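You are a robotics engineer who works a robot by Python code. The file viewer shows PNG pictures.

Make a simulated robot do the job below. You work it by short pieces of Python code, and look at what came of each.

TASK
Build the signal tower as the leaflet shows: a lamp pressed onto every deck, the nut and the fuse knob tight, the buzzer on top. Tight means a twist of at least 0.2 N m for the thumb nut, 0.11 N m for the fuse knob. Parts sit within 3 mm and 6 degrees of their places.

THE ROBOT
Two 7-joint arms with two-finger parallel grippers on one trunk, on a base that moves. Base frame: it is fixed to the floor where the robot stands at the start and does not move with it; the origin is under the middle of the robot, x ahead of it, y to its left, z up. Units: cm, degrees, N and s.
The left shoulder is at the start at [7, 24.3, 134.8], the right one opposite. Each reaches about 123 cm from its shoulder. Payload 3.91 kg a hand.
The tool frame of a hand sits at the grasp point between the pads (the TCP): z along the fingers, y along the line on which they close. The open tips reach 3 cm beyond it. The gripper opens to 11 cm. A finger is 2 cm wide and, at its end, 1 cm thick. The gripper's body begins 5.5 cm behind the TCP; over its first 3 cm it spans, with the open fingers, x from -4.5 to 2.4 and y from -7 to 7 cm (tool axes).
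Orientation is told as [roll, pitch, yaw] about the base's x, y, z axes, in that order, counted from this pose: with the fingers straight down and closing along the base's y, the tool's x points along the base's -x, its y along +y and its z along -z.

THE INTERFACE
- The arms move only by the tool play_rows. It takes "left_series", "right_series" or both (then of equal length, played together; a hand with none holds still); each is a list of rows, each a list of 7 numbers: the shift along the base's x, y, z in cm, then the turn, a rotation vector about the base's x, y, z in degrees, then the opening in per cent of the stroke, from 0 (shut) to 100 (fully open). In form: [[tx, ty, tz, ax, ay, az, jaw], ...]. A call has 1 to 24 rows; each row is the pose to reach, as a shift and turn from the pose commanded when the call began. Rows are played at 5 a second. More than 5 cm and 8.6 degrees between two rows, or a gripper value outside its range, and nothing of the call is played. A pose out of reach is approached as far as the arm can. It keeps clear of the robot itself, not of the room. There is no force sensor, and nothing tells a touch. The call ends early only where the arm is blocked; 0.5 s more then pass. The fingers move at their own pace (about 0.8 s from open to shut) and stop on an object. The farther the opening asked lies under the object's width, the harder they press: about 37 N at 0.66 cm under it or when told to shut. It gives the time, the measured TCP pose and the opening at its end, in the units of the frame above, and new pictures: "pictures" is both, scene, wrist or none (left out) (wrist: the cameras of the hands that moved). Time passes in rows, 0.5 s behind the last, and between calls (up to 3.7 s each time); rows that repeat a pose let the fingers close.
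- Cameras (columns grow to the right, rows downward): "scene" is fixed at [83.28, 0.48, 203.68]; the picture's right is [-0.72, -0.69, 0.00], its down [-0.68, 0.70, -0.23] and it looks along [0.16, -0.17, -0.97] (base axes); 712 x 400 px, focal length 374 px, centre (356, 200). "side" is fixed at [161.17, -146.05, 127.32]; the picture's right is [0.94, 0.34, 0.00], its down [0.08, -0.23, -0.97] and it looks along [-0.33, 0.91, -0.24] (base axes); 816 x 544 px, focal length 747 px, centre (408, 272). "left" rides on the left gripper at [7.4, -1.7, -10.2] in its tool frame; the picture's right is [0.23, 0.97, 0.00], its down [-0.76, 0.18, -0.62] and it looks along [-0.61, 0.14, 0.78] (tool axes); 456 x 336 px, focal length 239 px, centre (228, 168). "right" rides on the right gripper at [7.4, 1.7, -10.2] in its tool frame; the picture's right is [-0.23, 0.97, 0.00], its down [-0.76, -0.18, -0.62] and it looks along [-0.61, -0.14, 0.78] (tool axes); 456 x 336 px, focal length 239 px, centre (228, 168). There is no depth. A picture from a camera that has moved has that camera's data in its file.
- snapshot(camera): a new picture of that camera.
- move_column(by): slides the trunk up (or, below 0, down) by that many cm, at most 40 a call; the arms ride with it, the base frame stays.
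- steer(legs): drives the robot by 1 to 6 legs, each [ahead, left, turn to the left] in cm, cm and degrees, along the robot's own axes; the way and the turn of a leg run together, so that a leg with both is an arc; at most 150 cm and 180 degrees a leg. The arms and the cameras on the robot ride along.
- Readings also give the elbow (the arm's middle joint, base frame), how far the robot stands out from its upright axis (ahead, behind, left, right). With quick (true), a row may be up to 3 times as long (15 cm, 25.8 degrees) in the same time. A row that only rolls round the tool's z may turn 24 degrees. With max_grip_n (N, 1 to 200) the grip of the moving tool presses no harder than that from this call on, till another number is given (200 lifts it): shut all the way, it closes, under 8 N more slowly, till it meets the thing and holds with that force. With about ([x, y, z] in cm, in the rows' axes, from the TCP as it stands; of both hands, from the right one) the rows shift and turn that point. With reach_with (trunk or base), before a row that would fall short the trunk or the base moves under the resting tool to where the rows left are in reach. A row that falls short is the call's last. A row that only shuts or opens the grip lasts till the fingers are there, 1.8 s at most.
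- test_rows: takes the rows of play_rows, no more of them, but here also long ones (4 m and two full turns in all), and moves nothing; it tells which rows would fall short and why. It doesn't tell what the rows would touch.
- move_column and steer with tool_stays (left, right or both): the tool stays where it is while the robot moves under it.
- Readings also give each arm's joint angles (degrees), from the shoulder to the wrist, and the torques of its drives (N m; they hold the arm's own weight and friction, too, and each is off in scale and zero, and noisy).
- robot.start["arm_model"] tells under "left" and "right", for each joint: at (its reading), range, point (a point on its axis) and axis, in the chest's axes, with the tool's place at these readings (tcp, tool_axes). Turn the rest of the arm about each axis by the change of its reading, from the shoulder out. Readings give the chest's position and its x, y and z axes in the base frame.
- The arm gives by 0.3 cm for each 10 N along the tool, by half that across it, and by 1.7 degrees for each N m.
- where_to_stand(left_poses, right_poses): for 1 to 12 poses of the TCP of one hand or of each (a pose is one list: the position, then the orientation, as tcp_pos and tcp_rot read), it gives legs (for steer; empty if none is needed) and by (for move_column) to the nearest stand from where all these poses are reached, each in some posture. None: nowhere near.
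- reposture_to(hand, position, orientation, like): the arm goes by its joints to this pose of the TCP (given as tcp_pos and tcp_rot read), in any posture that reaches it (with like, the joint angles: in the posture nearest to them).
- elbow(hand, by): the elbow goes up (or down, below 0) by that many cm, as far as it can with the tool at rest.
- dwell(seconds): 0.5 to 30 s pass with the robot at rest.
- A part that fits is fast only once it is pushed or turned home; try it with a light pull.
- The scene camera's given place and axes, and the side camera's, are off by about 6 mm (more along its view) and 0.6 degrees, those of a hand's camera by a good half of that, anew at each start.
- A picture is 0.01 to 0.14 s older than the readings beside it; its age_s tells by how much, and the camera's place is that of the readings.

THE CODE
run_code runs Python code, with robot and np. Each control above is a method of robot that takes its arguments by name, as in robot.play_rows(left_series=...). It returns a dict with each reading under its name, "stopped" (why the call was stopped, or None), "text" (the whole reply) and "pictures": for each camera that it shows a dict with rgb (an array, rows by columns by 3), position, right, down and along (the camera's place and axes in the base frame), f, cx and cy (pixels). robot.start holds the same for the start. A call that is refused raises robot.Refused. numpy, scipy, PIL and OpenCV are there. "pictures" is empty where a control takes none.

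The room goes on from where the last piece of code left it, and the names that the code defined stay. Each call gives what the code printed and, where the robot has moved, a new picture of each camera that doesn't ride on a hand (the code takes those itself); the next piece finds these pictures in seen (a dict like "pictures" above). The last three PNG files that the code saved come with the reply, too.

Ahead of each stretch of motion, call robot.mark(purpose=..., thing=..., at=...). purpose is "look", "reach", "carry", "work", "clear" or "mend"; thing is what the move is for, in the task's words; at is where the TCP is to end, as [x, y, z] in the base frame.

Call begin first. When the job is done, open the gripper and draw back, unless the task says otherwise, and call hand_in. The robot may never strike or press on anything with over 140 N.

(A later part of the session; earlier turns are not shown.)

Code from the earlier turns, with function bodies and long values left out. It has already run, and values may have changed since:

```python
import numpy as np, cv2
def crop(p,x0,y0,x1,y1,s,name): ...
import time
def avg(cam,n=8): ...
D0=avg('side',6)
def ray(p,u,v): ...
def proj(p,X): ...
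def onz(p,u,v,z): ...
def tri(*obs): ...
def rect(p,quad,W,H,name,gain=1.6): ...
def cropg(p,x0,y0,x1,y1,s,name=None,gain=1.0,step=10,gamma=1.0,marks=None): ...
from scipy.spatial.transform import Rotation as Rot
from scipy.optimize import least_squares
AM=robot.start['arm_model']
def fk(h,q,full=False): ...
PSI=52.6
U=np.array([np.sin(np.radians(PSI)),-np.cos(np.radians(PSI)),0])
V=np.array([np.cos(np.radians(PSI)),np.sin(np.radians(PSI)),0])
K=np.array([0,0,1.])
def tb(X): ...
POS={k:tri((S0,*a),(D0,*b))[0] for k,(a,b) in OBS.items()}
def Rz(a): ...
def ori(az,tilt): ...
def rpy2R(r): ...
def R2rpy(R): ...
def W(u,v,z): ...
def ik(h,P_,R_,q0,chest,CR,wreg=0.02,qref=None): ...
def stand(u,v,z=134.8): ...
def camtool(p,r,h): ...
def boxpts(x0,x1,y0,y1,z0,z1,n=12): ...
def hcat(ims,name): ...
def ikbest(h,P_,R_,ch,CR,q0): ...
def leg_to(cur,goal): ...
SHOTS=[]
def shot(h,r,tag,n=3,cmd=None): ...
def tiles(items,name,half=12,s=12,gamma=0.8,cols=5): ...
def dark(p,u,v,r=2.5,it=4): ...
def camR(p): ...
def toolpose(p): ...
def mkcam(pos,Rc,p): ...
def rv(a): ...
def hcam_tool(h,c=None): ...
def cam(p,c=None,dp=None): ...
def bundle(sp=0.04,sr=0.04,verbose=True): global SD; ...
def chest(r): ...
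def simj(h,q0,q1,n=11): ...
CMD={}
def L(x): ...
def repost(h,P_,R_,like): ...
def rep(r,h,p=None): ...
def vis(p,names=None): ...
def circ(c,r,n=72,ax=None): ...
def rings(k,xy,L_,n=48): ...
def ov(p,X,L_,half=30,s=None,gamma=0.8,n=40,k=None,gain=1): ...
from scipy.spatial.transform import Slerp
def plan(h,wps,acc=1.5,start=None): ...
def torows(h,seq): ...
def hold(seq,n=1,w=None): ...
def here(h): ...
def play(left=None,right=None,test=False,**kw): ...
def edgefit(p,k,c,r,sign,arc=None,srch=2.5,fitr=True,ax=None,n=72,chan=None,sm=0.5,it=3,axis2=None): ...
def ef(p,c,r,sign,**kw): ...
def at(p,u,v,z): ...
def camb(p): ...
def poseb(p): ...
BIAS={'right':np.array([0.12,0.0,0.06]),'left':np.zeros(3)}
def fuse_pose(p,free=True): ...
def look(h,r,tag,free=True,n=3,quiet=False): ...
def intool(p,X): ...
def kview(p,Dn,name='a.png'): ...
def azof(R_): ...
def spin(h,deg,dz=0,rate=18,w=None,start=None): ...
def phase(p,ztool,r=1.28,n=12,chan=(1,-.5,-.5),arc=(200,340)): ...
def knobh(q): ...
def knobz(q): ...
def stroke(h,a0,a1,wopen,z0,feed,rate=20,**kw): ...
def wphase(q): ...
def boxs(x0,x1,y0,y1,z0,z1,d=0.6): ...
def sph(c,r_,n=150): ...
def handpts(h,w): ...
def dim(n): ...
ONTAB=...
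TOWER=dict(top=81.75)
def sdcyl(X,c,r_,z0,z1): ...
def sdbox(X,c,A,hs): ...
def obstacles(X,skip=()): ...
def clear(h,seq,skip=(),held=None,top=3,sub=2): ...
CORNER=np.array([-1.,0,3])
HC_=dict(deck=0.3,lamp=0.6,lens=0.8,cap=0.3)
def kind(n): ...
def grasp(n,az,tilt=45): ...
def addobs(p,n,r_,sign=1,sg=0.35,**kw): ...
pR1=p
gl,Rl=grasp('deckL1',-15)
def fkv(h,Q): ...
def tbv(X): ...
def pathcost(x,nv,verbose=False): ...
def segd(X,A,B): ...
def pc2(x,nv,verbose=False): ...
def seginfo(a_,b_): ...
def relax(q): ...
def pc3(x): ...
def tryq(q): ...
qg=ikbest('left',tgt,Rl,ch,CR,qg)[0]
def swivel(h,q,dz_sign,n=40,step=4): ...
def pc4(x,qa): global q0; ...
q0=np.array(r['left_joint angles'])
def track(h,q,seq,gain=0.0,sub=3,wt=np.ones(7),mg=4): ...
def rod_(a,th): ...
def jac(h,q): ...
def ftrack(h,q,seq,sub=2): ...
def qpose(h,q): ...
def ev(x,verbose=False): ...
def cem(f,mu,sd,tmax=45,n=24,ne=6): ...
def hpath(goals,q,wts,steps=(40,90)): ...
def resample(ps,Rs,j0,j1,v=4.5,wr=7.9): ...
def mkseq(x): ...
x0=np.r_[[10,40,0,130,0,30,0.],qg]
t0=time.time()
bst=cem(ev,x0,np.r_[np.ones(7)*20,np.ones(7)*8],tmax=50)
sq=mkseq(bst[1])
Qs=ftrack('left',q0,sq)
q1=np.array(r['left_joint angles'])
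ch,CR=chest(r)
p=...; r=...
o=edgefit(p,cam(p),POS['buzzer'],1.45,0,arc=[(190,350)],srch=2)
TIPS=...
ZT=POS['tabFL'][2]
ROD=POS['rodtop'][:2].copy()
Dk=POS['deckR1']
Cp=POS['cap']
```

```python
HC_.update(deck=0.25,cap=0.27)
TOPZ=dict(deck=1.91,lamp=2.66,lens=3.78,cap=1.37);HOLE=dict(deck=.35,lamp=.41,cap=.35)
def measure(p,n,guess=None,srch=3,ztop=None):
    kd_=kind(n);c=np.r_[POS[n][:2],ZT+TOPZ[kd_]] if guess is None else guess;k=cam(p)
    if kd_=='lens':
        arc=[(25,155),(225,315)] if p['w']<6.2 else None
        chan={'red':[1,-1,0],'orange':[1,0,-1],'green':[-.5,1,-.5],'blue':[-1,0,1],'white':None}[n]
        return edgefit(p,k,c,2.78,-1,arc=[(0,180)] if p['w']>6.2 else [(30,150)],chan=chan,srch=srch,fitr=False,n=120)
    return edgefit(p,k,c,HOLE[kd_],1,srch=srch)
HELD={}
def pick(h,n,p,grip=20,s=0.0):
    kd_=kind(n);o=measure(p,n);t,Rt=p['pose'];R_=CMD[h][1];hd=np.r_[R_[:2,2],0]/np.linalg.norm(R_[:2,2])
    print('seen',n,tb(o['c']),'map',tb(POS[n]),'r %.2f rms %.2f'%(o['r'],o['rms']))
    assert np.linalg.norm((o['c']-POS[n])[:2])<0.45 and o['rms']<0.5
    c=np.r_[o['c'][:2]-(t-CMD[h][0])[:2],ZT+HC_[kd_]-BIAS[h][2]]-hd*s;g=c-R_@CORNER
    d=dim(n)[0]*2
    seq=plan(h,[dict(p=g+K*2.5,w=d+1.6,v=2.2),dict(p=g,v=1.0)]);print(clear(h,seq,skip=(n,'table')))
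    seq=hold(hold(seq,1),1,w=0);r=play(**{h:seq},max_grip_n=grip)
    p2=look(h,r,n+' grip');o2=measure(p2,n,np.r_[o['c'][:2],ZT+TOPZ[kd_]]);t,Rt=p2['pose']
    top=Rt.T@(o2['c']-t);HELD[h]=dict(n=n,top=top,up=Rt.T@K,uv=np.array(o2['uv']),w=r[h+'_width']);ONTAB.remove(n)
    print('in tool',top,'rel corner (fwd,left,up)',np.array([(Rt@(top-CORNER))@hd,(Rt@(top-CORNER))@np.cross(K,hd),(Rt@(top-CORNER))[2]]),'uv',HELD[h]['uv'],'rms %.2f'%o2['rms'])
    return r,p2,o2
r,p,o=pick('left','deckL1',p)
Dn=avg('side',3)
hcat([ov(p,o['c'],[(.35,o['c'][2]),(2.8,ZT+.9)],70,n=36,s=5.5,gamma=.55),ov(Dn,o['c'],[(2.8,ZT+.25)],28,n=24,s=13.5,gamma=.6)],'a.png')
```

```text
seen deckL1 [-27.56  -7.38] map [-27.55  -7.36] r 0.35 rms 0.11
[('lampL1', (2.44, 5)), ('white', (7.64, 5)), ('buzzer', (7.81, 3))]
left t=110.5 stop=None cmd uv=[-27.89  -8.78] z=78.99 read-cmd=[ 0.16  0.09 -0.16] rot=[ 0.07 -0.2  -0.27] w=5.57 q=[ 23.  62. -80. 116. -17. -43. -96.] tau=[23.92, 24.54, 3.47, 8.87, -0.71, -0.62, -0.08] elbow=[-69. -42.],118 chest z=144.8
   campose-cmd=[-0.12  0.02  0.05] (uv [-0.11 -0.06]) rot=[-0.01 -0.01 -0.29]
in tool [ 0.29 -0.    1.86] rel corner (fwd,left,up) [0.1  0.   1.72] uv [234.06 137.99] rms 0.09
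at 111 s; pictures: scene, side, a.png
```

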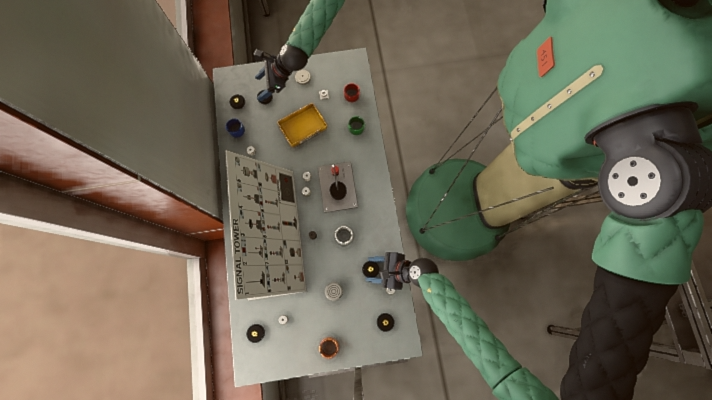

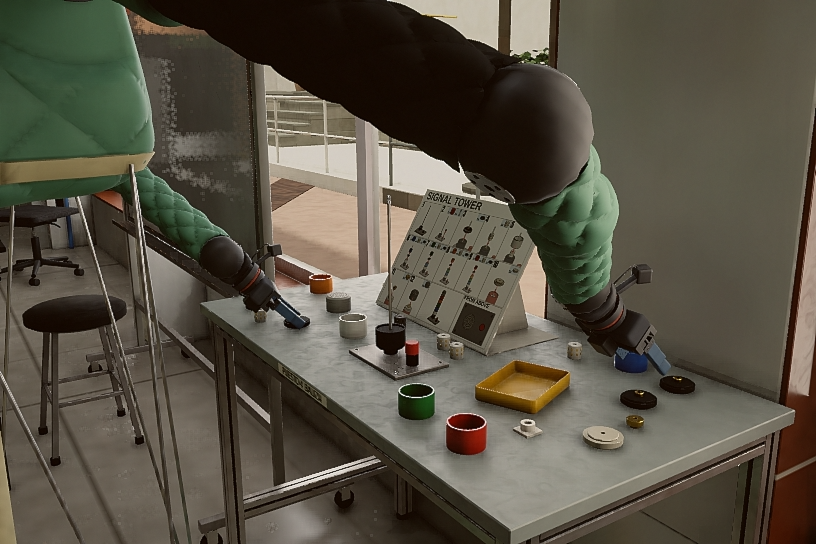

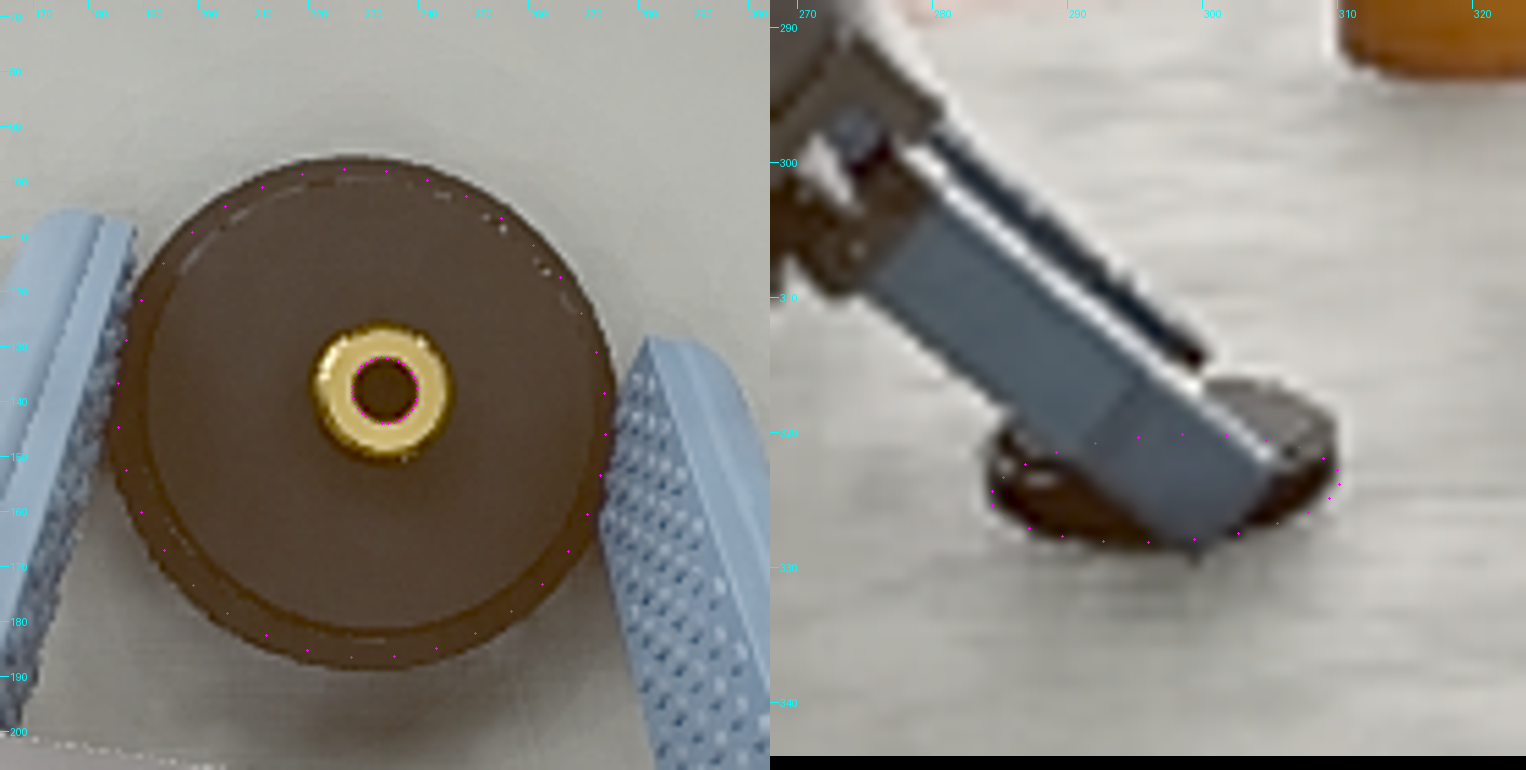

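```python
AZT={'left':-25,'right':20}
def heading(az): a=np.radians(PSI+az);return np.array([np.cos(a),np.sin(a),0])
def botool(h): H=HELD[h];return H['top']-H['up']*TOPZ[kind(H['n'])]
def tcp_for(h,X,R_): return np.array(X)-R_@botool(h)
def heldc(h): n=HELD[h]['n'];return (botool(h),dim(n)[0]+.05,dim(n)[1])
def qcheck(h,seq,r):
    global ch,CR
    ch,CR=chest(r);Qs=ftrack(h,r[h+'_joint angles'],seq);lo_,hi_=np.array(AM[h]['range']).T;E=tbv(fkv(h,Qs)[2])
    return f"{len(seq)} rows end q {Qs[-1].round(0)} margin {np.minimum(Qs-lo_,hi_-Qs).min(0).round(0)} |J6|min {np.abs(Qs[:,5]).min():.0f} dq {np.abs(np.diff(Qs,axis=0)).max():.0f} elbow {E[-1].round(0)}"
def to_pre(h,back=5.0,up=1.0,lift=6,via=None):
    R_=ori(AZT[h],45);t,Rt=CMD[h];pre=tcp_for(h,np.r_[ROD,POS['rodtop'][2]+up]-heading(AZT[h])*back,R_)-BIAS[h]
    w=[dict(p=t+K*1.0,v=1.0),dict(p=t+K*(lift+2),b=5,v=3.5)]+(via or [])+[dict(p=pre-heading(AZT[h])*3-K*1,R=R_,b=3),dict(p=pre,v=3)]
    return plan(h,w)
seq=to_pre('left');print(clear('left',seq[3:],held=heldc('left')),qcheck('left',seq,r))
robot.mark(purpose='carry',thing='deck',at=L(tcp_for('left',np.r_[ROD,81.43],ori(-25,45))))
r=play(left=seq);p=look('left',r,'deck pre');Dn=avg('side',3)
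cropg(p,0,0,456,260,3.3,'a.png',step=20,marks=[uv for n,uv in vis(p)]);print(vis(p))
hcat([ov(p,POS['rodtop'],[(.3,POS['rodtop'][2])],16,n=16,s=22,gamma=.8),cropg(Dn,340,160,410,220,11.5,gamma=.8)],'b.png')
```

```text
[('rod', (2.07, 10)), ('table', (3.91, 0)), ('lampL1', (5.42, 0))] 14 rows end q [  48.   42.  -77.  138.   17.  -80. -117.] margin [ 90.  65.  67.   4. 147.  35.  55.] |J6|min 44 dq 5 elbow [-58. -22. 117.]
left t=114.3 stop=None cmd uv=[-2.73 -5.94] z=111.19 read-cmd=[0.2  0.04 0.18] rot=[-0.02 -0.12 -0.07] w=5.57 q=[  48.   43.  -77.  140.   16.  -81. -116.] tau=[33.5, 7.86, 6.89, 9.25, -0.89, -0.53, -0.05] elbow=[-58. -22.],117 chest z=144.86
   campose-cmd=[-0.14  0.    0.01] (uv [-0.11 -0.08]) rot=[-0.06 -0.04 -0.23]
[('cap', array([396.58,  68.92])), ('nut', array([383.59,  38.02])), ('deckR1', array([355.81,  10.72])), ('fuse', array([386.  , 100.77])), ('red', array([392.61, 149.88])), ('green', array([336.98, 165.33])), ('knob', array([285.19, 201.59])), ('lampM1', array([231.4 ,  90.08])), ('lampM2', array([203.08,  91.6 ])), ('holder', array([246.3 , 138.37])), ('rodtop', array([237.07,  80.12])), ('rodfoot', array([208.83, 145.66])), ('dead', array([120.96, 111.18])), ('white', array([123.95, 168.35])), ('deckL1', array([ 63.38, 229.14])), ('lampL1', array([ 19.53, 276.26])), ('buzzer', array([  4.93, 162.73])), ('plateFR', array([266.96, 164.57])), ('plateBR', array([250.85, 109.91])), ('plateFL', array([186.56, 187.83])), ('scBR', array([247.17, 116.17])), ('scFR', array([260.7 , 160.31])), ('scBL', array([177.11, 133.23]))]
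at 114 s; pictures: scene, side, a.png, b.png
```

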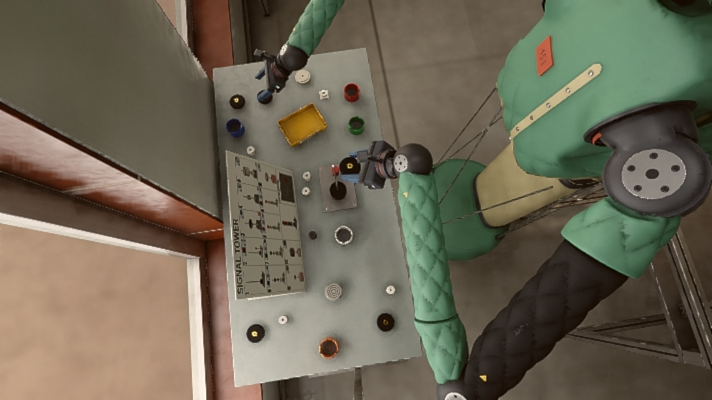

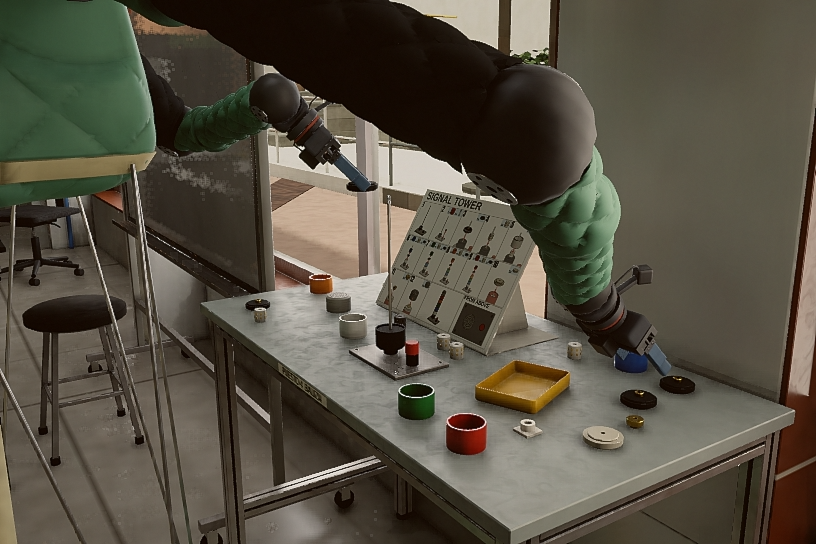

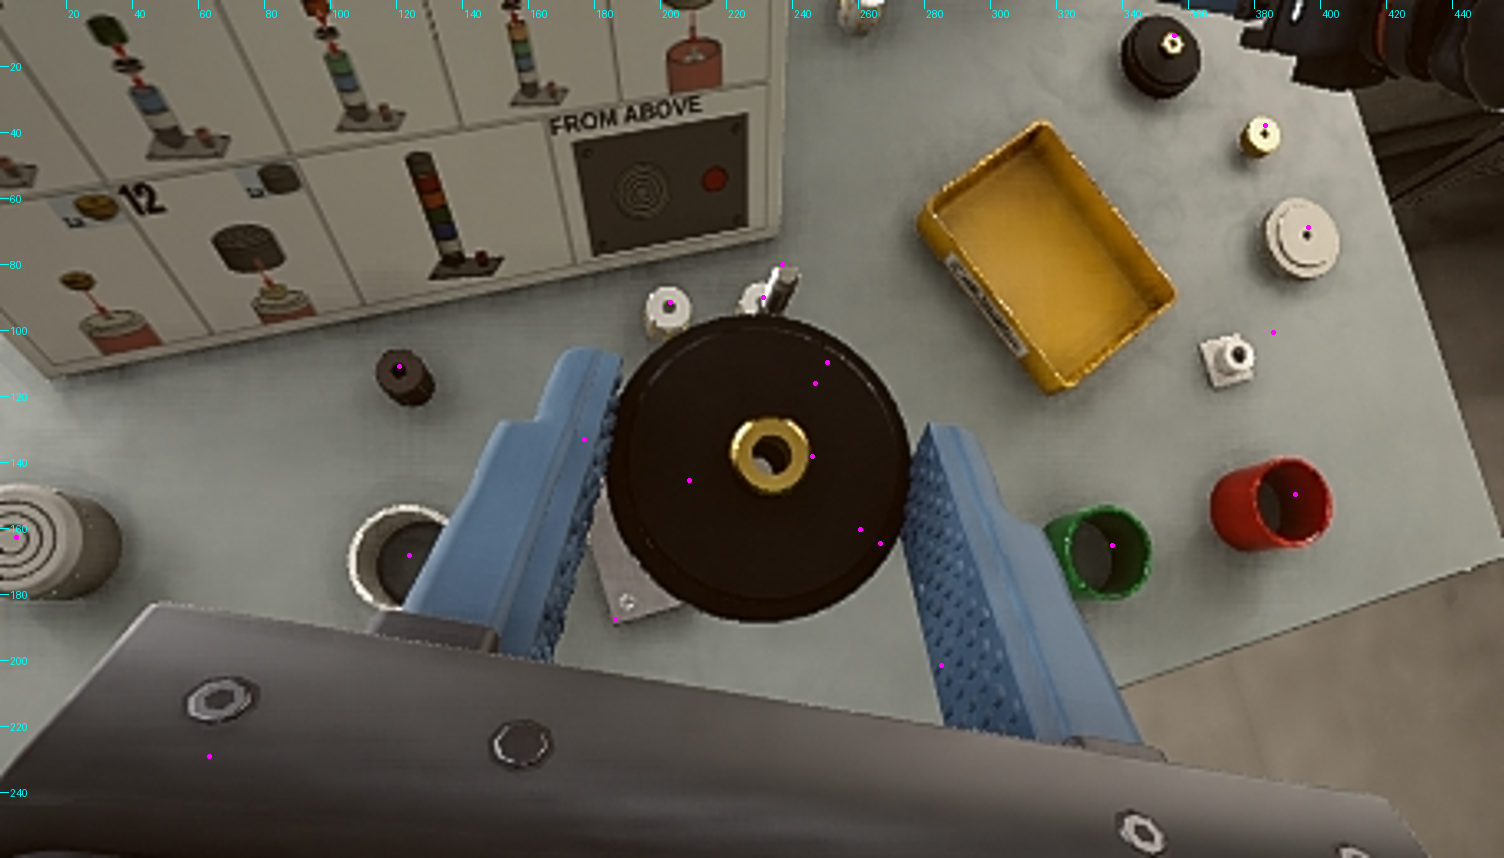

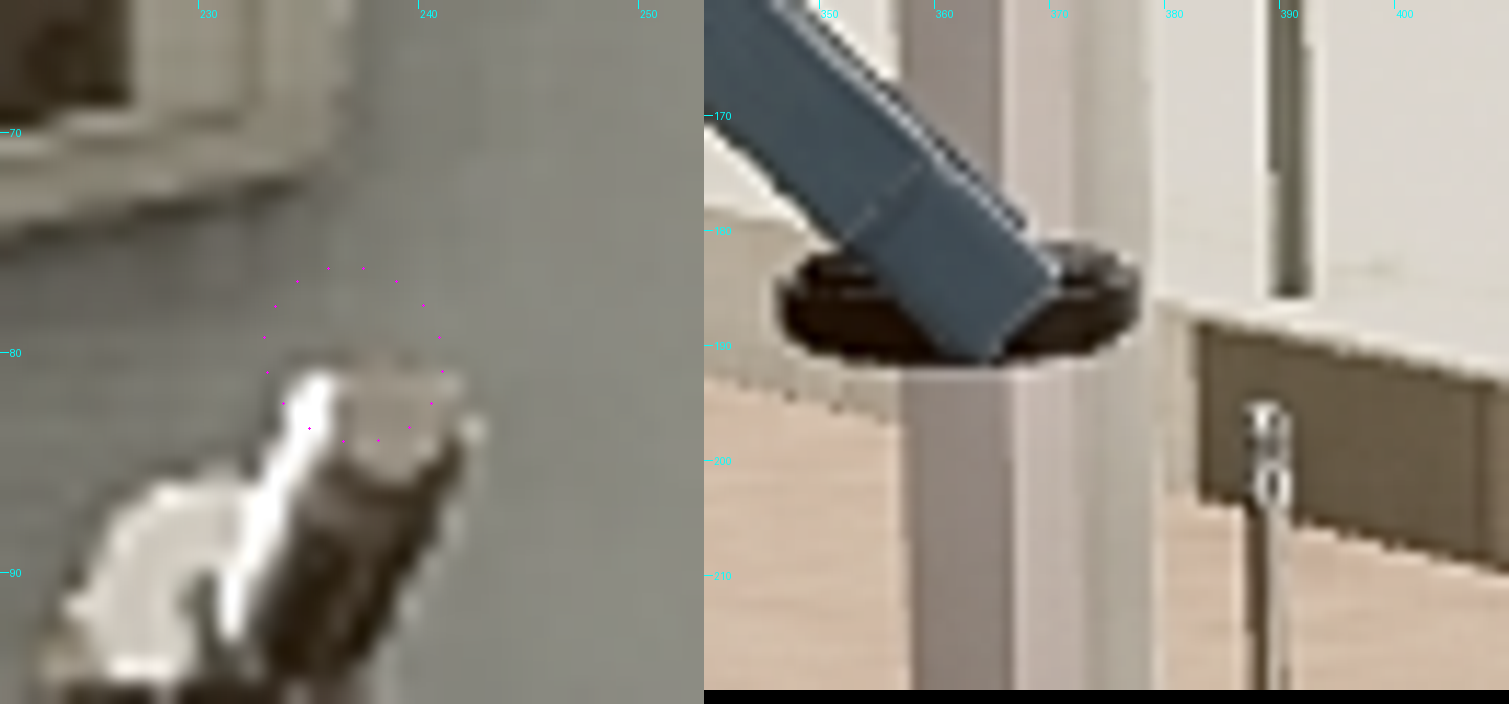

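```python
def addat(p,n,uv,r_,sign=1,sg=0.35,**kw):
    o=edgefit(p,cam(p),at(p,*uv,POS[n][2]),r_,sign,**kw);p.setdefault('obs',{})[n]=(*o['uv'],sg);print('  ',n,np.array(o['uv']),'pred',proj(cam(p),POS[n]),'r %.3f rms %.2f n %d'%(o['r'],o['rms'],o['n']));return o
p['obs']={}
addat(p,'cap',(396,71.3),.35,srch=1.5);addat(p,'nut',(383.3,40.6),.3,srch=1.5);addat(p,'deckR1',(355.3,13.3),.35,srch=1.2,sg=.5);addat(p,'lampM2',(202.8,93),.4,srch=1.5);addat(p,'dead',(121,112.3),.4,srch=1.5,sg=.5)
o=edgefit(p,cam(p),at(p,5,163.5,POS['buzzer'][2]),1.42,0,arc=[(280,80)],srch=1.5);print(o['uv'],o['r'],o['rms'])
addat(p,'white',(124,169.3),2.85,sign=-1,arc=[(70,250)],fitr=False,sg=.6)
p['obs'].update(rodtop=(238.8,83.2,.4),plateFL=(186.5,189.0,.6))
SHOTS[29]['obs']['buzzer']=(142.57,.63,.7)
print(bundle());ZT=POS['tabFL'][2];ROD=POS['rodtop'][:2].copy()
for n in('rodtop','rodfoot','tabFL','holder'):print(n,POS[n],tb(POS[n]),SD[n])
def rehold(h,p):
    H=HELD[h];n=H['n'];t,Rt=p['pose'];o=measure(p,n,t+Rt@H['top'],srch=2.5)
    print('held uv now',np.array(o['uv']),'at grip',H['uv'],'rms %.2f'%o['rms'],'w',p['w']);H['top']=Rt.T@(o['c']-t);return o
rehold('left',p);t,Rt=poseb(p);tip=onz(camb(p),238.8,83.2,POS['rodtop'][2]);b_=t+Rt@botool('left');print('bottom',tb(b_),b_[2],'tip',tb(tip),'side px',proj(cam(D0),b_+K*.6),proj(cam(D0),tip))
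```

```text
cap [396.22  71.3 ] pred [396.58  68.92] r 0.281 rms 0.07 n 72
   nut [383.44  40.57] pred [383.59  38.02] r 0.276 rms 0.10 n 72
   deckR1 [355.74  13.19] pred [355.81  10.72] r 0.259 rms 0.07 n 72
   lampM2 [202.9   93.12] pred [203.08  91.6 ] r 0.386 rms 0.09 n 72
   dead [120.89 112.4 ] pred [120.96 111.18] r 0.400 rms 0.15 n 72
(np.float64(7.95), np.float64(162.39)) 1.265155101934178 0.6739458714385945
   white [123.14 169.48] pred [123.95 168.35] r 2.850 rms 0.19 n 36
fix  0.18 {} 
fix  0.15 {} 
0 start 0.08 {} [-0.  0.  0. -0. -0. -0.]
1 start 0.26 {} [-0.   -0.02  0.   -0.02 -0.01  0.01]
2 mid 0.13 {} [ 0.   -0.03  0.   -0.02 -0.   -0.  ]
3 mid 0.15 {} [-0.04 -0.03  0.02 -0.01  0.03 -0.02]
4 stand 0.23 {} [ 0.02  0.08  0.02  0.06 -0.02  0.  ]
5 stand 0.09 {} [ 0.02  0.    0.01  0.   -0.02 -0.  ]
6 fuse hover 0.23 {} [-0.03  0.    0.01 -0.02 -0.   -0.02]
8 fuse over holder 0.26 {} [ 0.01 -0.04  0.02 -0.02 -0.01  0.02]
11 knob hover 0.21 {} [-0.01  0.05 -0.02  0.01  0.   -0.  ]
13 knob over holder 0.21 {} [ 0.01 -0.03  0.   -0.01 -0.01 -0.01]
28 deckR1 hover 0.24 {} [-0.01  0.   -0.02 -0.01  0.01  0.01]
29 deckL1 hover 0.47 {'white': array([-1.1,  0.2])} [-0.01 -0.03 -0.03 -0.02  0.01 -0.01]
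31 deck pre 0.18 {} [ 0.06  0.07  0.02  0.03 -0.08  0.07]
tips [[0.3, 0.1], [-0.5, 0.3], [0.1, -0.1], [-0.1, -2.0], [0.2, -0.9], [-0.4, -0.1], [0.0, 0.3], [0.2, 0.4], [0.4, -0.1], [-0.9, 0.5], [0.2, -0.1], [-0.3, 0.1], [0.0, 0.4], [0.2, -0.3], [0.2, 0.4], [0.1, -0.0]] [0.96 3.   0.06]
scene [ 0.29 -0.75  0.06  0.15 -0.12 -0.55] [0.27 0.28 0.14 0.12 0.12 0.06]
side [ 0.34  0.5  -0.46 -0.02 -0.27  0.29] [0.17 0.16 0.14 0.06 0.07 0.04]
left [-0.24 -0.07  0.16 -0.14 -0.2  -0.14] [0.02 0.03 0.05 0.08 0.07 0.06]
right [-0.22 -0.44  0.03 -0.06 -0.17 -0.23] [0.02 0.03 0.05 0.07 0.05 0.06]
60.693034679565955
rodtop [111.37 -19.73 107.19] [0. 0.] [0.04 0.05 0.07]
rodfoot [111.37 -19.73  81.44] [0. 0.] [0.04 0.05 0.08]
tabFL [54.35 -0.68 75.95] [-56.87 -19.5 ] [0.1  0.11 0.08]
holder [117.43 -24.3   79.23] [7.59 0.05] [0.03 0.03 0.07]
held uv now [234.1  137.84] at grip [234.06 137.99] rms 0.10 w 5.57
bottom [-2.16 -4.34] 108.27098371775404 tip [ 0.   -0.02] side px [362.23 186.8 ] [388.78 195.41]
at 114 s; pictures: none, as the robot has not moved
```

```python
d=tip-b_;tg=CMD['left'][0]+d+K*0.3
seq=plan('left',[dict(p=tg+K*0.35,v=2.0,b=.3),dict(p=tg,v=.5)]);r=play(left=seq)
p=look('left',r,'deck over');Dn=avg('side',3);t,Rt=p['pose'];b_=t+Rt@botool('left');print('bottom by pose',tb(b_),b_[2],'side px',proj(cam(D0),b_+K*.6),proj(cam(D0),POS['rodtop']))
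def resect(p,names,srch=2):
    X=[];uv=[]
    for n in names:
        rr={'cap':.3,'nut':.28}.get(n,.39 if n[:4] in('lamp','dead') else .3);q=proj(cam(p),POS[n])
        if not(6<q[0]<450 and 6<q[1]<200):continue
        o=edgefit(p,cam(p),POS[n],rr,1,srch=srch)
        if o['rms']<.25 and o['n']>55: X.append(POS[n]);uv.append(o['uv'])
    X=np.array(X);uv=np.array(uv)
    s=least_squares(lambda dp:np.r_[((proj(cam(p,dp=dp),X)-uv)/.3).ravel(),dp[:3]/.1,dp[3:]/.05],np.zeros(6));print('resect',len(X),s.x,(s.fun[:-6]*.3).round(1));return s.x
dp=resect(p,['cap','nut','dead','deckR1','lampM2']);print('bottom by landmarks',tb(b_+dp[:3]))
hcat([cropg(p,218,122,250,154,21,gamma=.7,step=5,marks=rings(cam(p),ROD,[(.2,107.19)],12)),cropg(Dn,366,178,412,214,18,gamma=.8,step=5)],'b.png')
```

```text
left t=115.6 stop=None cmd uv=[-0.64 -1.52] z=110.42 read-cmd=[ 0.02 -0.08 -0.01] rot=[ 0.03 -0.21 -0.07] w=5.57 q=[  49.   40.  -76.  134.   18.  -79. -117.] tau=[36.97, 6.31, 8.27, 8.9, -0.72, -0.36, -0.11] elbow=[-56. -20.],117 chest z=144.87
   campose-cmd=[-0.18  0.01 -0.01] (uv [-0.16 -0.1 ]) rot=[ 0.04 -0.12 -0.16]
bottom by pose [-0.03 -0.16] 107.42326438186704 side px [387.98 190.94] [388.86 195.4 ]
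resect 4 [ 0.05  0.05  0.03  0.   -0.01  0.02] [ 0.  -0.2  0.  -0.1 -0.   0.1 -0.   0. ]
bottom by landmarks [-0.03 -0.09]
at 116 s; pictures: scene, side, b.png
```

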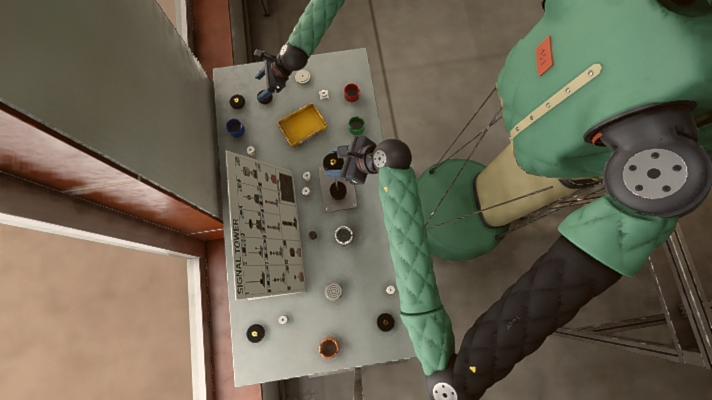

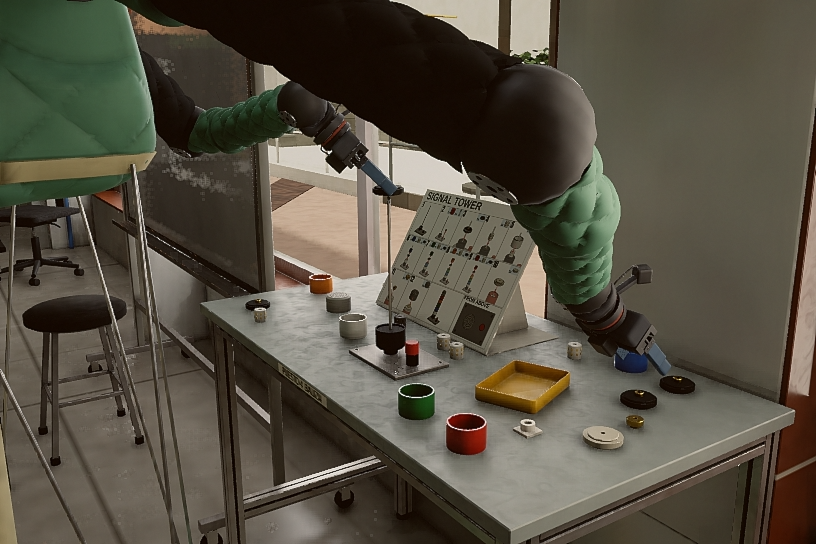

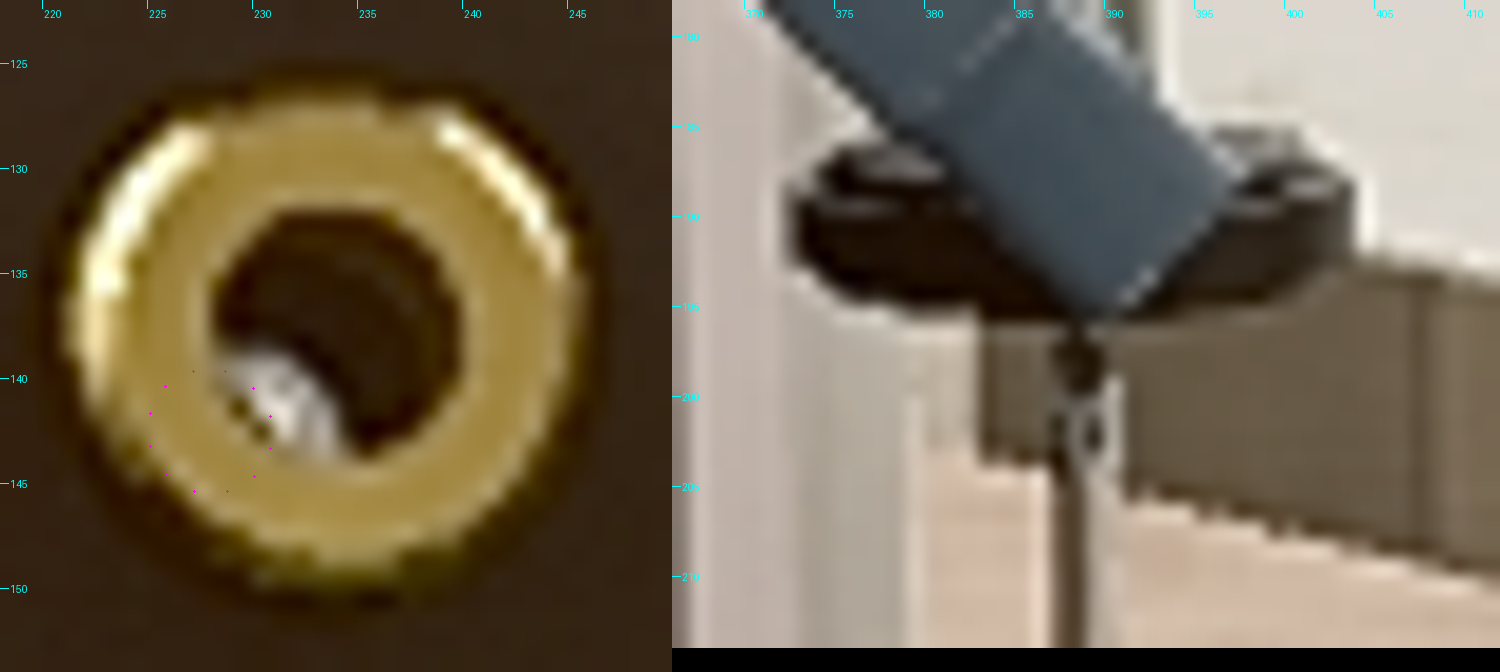

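```python
BIAS['left']=np.array([-0.03,0.0,0.03])
tg=CMD['left'][0]+U*0.04+V*0.12
seq=plan('left',[dict(p=tg-K*0.05,v=.3),dict(p=tg-K*0.9,v=.3)]);r=play(left=seq)
p=look('left',r,'deck enter',free=False);o=rehold('left',p)
hcat([cropg(p,218,122,250,154,21,gamma=.7,step=5),cropg(avg('side',2),366,178,412,214,18,gamma=.8,step=5)],'b.png')
```

```text
left t=116.9 stop=None cmd uv=[-0.6 -1.4] z=109.52 read-cmd=[ 0.04  0.08 -0.12] rot=[ 0.09 -0.18 -0.  ] w=5.57 q=[  49.   40.  -77.  134.   17.  -78. -117.] tau=[38.53, 7.68, 9.06, 9.27, -0.86, -0.59, -0.11] elbow=[-56. -21.],117 chest z=144.86
   campose-cmd=[-0.11 -0.03 -0.18] (uv [-0.07 -0.09]) rot=[ 0.02 -0.13 -0.09]
held uv now [234.12 137.83] at grip [234.06 137.99] rms 0.10 w 5.57
at 117 s; pictures: scene, side, b.png
```

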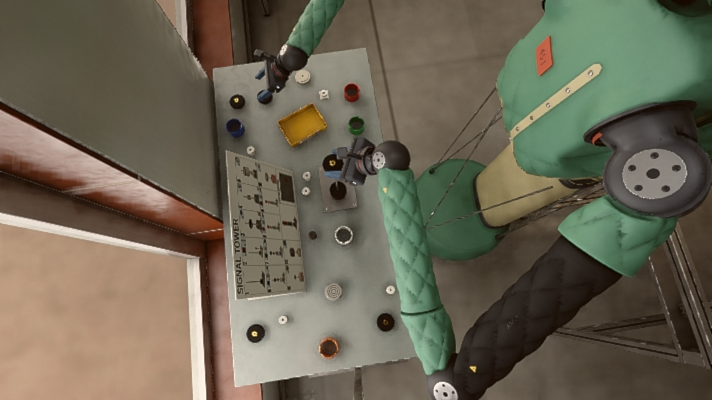

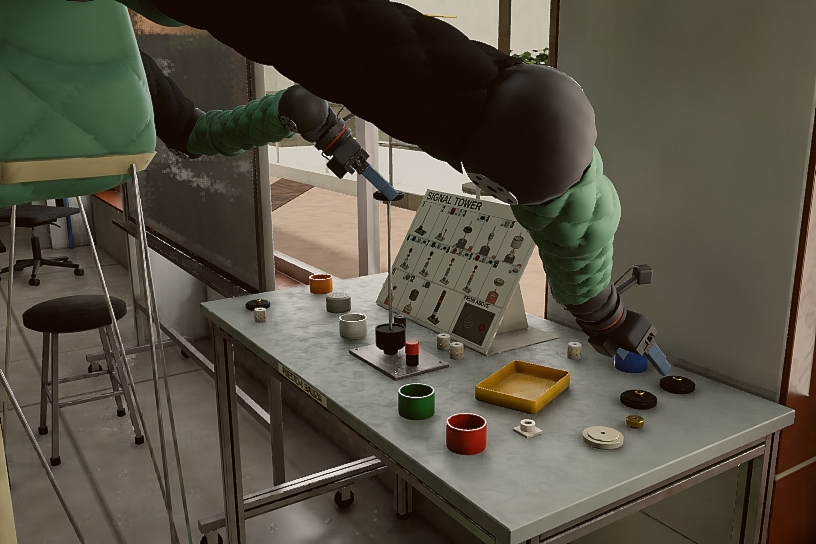

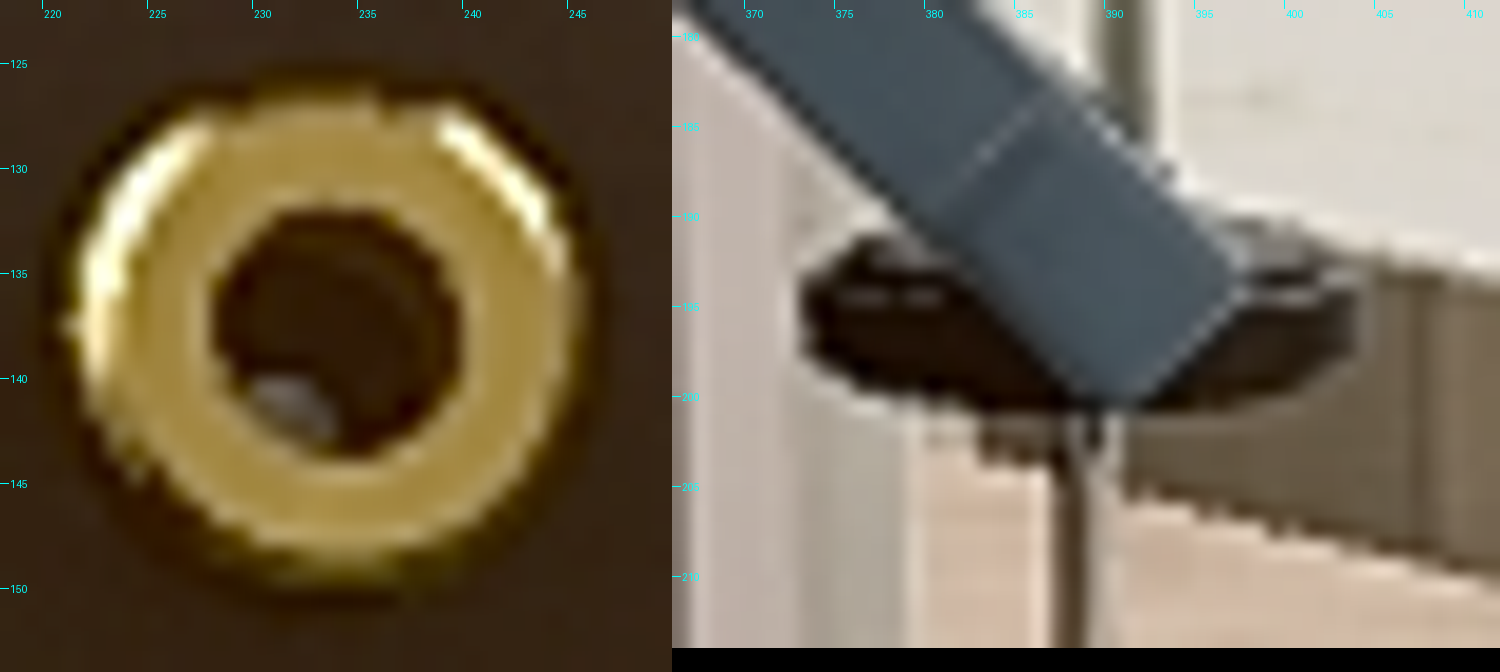

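```python
def zb(h): t,Rt=CMD[h];return (t+BIAS[h]+Rt@botool(h))[2]
RODCMD={'left':(CMD['left'][0]+CMD['left'][1]@botool('left'))[:2]};print(tb(RODCMD['left']),zb('left'))
t=CMD['left'][0];dz=zb('left')-81.5
seq=plan('left',[dict(p=t-K*2.0,v=1.0),dict(p=t-K*(dz-1.0),v=2.2),dict(p=t-K*dz,v=.4)]);print(clear('left',seq),qcheck('left',seq,r))
r=play(left=seq);p=look('left',r,'deck down',free=False);o=rehold('left',p);Dn=avg('side',3)
hcat([cropg(p,160,70,310,220,5,gamma=.6),cropg(Dn,368,305,414,355,15,gamma=.55,step=5)],'b.png')
```

```text
[ 0.04 -0.02] 106.52529754472769
[('rod', (-0.28, 1)), ('tower', (-0.09, 15)), ('plate', (5.06, 15))] 16 rows end q [  35.   37.  -84.  112.   -2.  -57. -113.] margin [101.  60.  63.  12. 147.  38.  54.] |J6|min 57 dq 2 elbow [-53. -27. 108.]
left t=120.2 stop=None cmd uv=[-0.6 -1.4] z=84.49 read-cmd=[-0.05 -0.05  0.16] rot=[ 0.09 -0.18 -0.1 ] w=5.53 q=[  35.   38.  -84.  114.   -3.  -58. -113.] tau=[30.23, 8.86, 3.83, 10.27, -0.35, -1.1, 0.06] elbow=[-54. -27.],108 chest z=144.67
   campose-cmd=[-0.19 -0.02  0.12] (uv [-0.14 -0.13]) rot=[ 0.2  -0.18 -0.12]
held uv now [234.17 138.  ] at grip [234.06 137.99] rms 0.26 w 5.53
at 120 s; pictures: scene, side, b.png
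```

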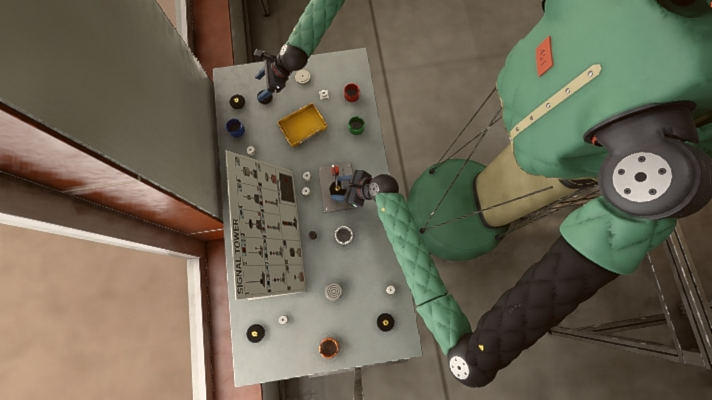

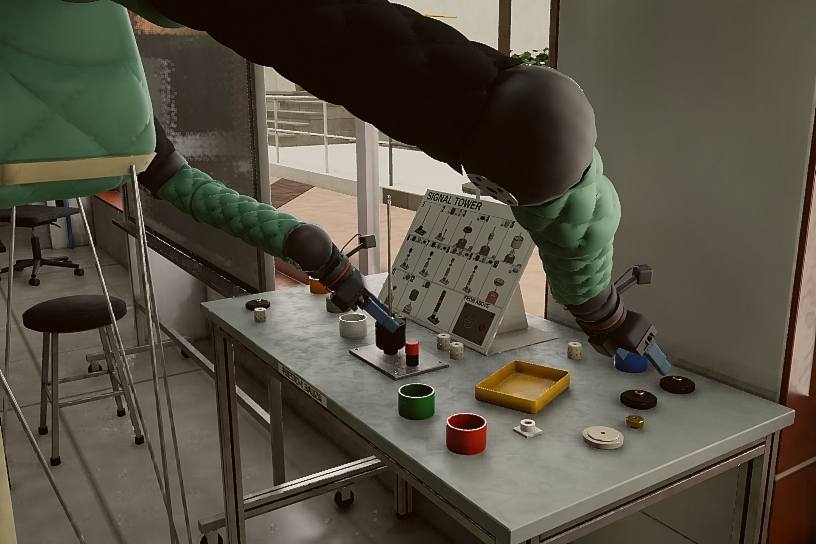

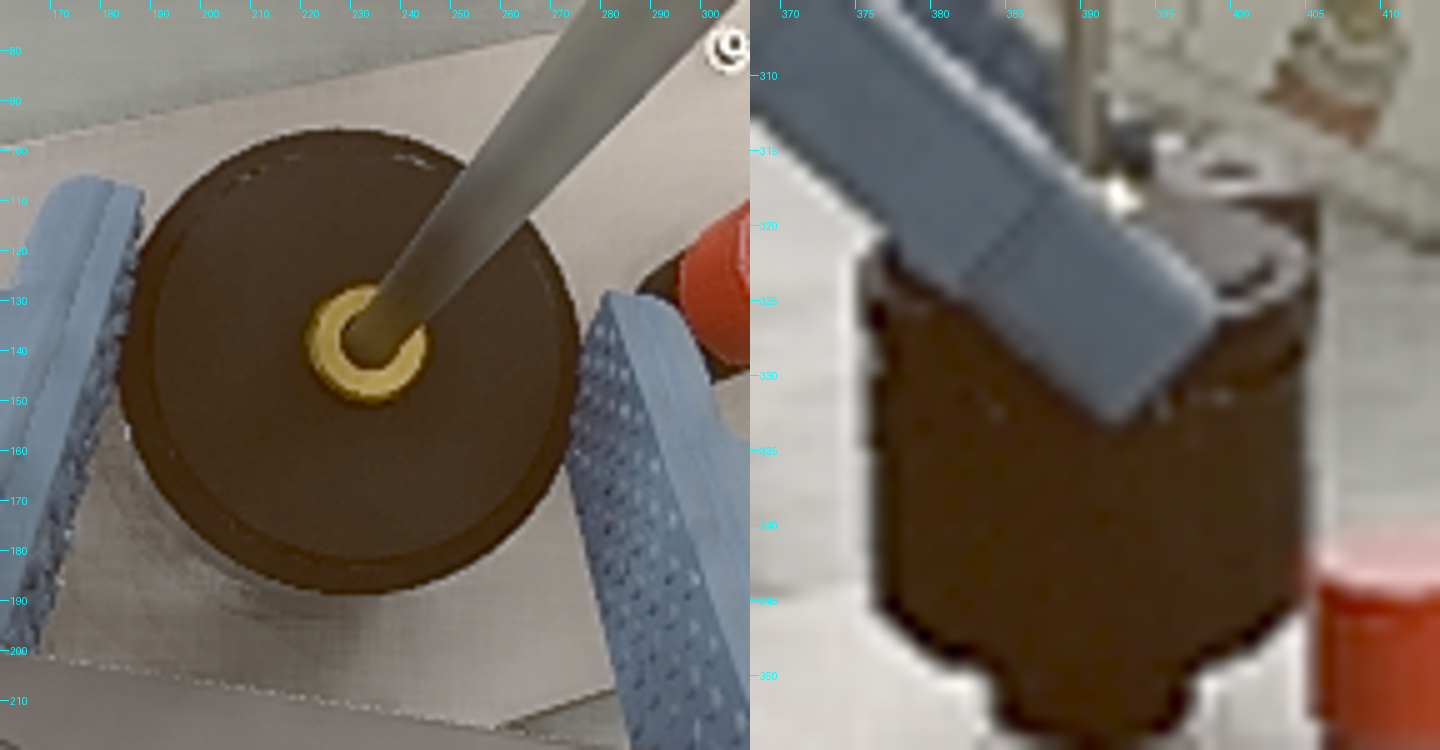

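```python
def hover(h,n,az,hh=5.5):
    g,R_=grasp(n,az);return g+K*hh-BIAS[h],R_,g
def release(h,dz=0.0,extra=1.5):
    t,Rt=CMD[h];w=dim(HELD[h]['n'])[0]*2+extra;s=[(t-K*dz,Rt,0.)]*2 if dz else []
    return s+[(t-K*dz,Rt,w/.11)]
def leave(h,n,az,via=None,back=6.5,hh=5.5,up=2.5):
    t,Rt=CMD[h];hd=heading(azof(Rt));hp,R_,g=hover(h,n,az,hh);w=dim(n)[0]*2+1.9
    wp=[dict(p=t-hd*back+K*up,b=3,v=3)]+(via or [])+[dict(p=hp+K*3,R=R_,w=w,b=3),dict(p=hp,v=3)]
    return plan(h,wp),g
r=play(left=release('left',0.15));TOWER['top']=82.65;HELD.pop('left')
seq,g=leave('left','lampL1',-15);print(clear('left',seq),qcheck('left',seq,r))
robot.mark(purpose='reach',thing='lamp',at=L(g))
r=play(left=seq);p=look('left',r,'lampL1 hover');Dn=avg('side',4);DT=[Dn]
def towerview(Dn,zc,rg,name='b.png',p=None,half=22,gamma=.55):
    ims=[ov(Dn,np.r_[ROD,zc],rg,half,s=720/(2*half),gamma=gamma,n=16)]
    if p is not None: ims.append(cropg(p,120,40,340,230,3.79,gamma=.8,step=20))
    hcat(ims,name)
towerview(Dn,81.5,[(.7,81.44+1.91),(2.85,81.44+.9)],p=p)
```

```text
[('tower', (0.71, 0)), ('rod', (2.39, 0)), ('knob', (2.86, 0))] 13 rows end q [ 22.  74. -80. 124. -19. -40. -91.] margin [ 88.  61.  63.  16. 145.  55.  59.] |J6|min 40 dq 5 elbow [-75. -46. 127.]
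left t=125.0 stop=None cmd uv=[-35.4  -14.03] z=84.85 read-cmd=[ 0.06 -0.07 -0.08] rot=[-0.41  0.19 -0.01] w=4.49 q=[ 20.  74. -79. 124. -20. -40. -90.] tau=[17.7, 28.91, 4.35, 8.99, -0.62, -0.59, 0.1] elbow=[-75. -47.],128 chest z=144.8
   campose-cmd=[-0.17 -0.06 -0.04] (uv [-0.1  -0.15]) rot=[-0.34 -0.02 -0.17]
at 125 s; pictures: scene, side, b.png
```

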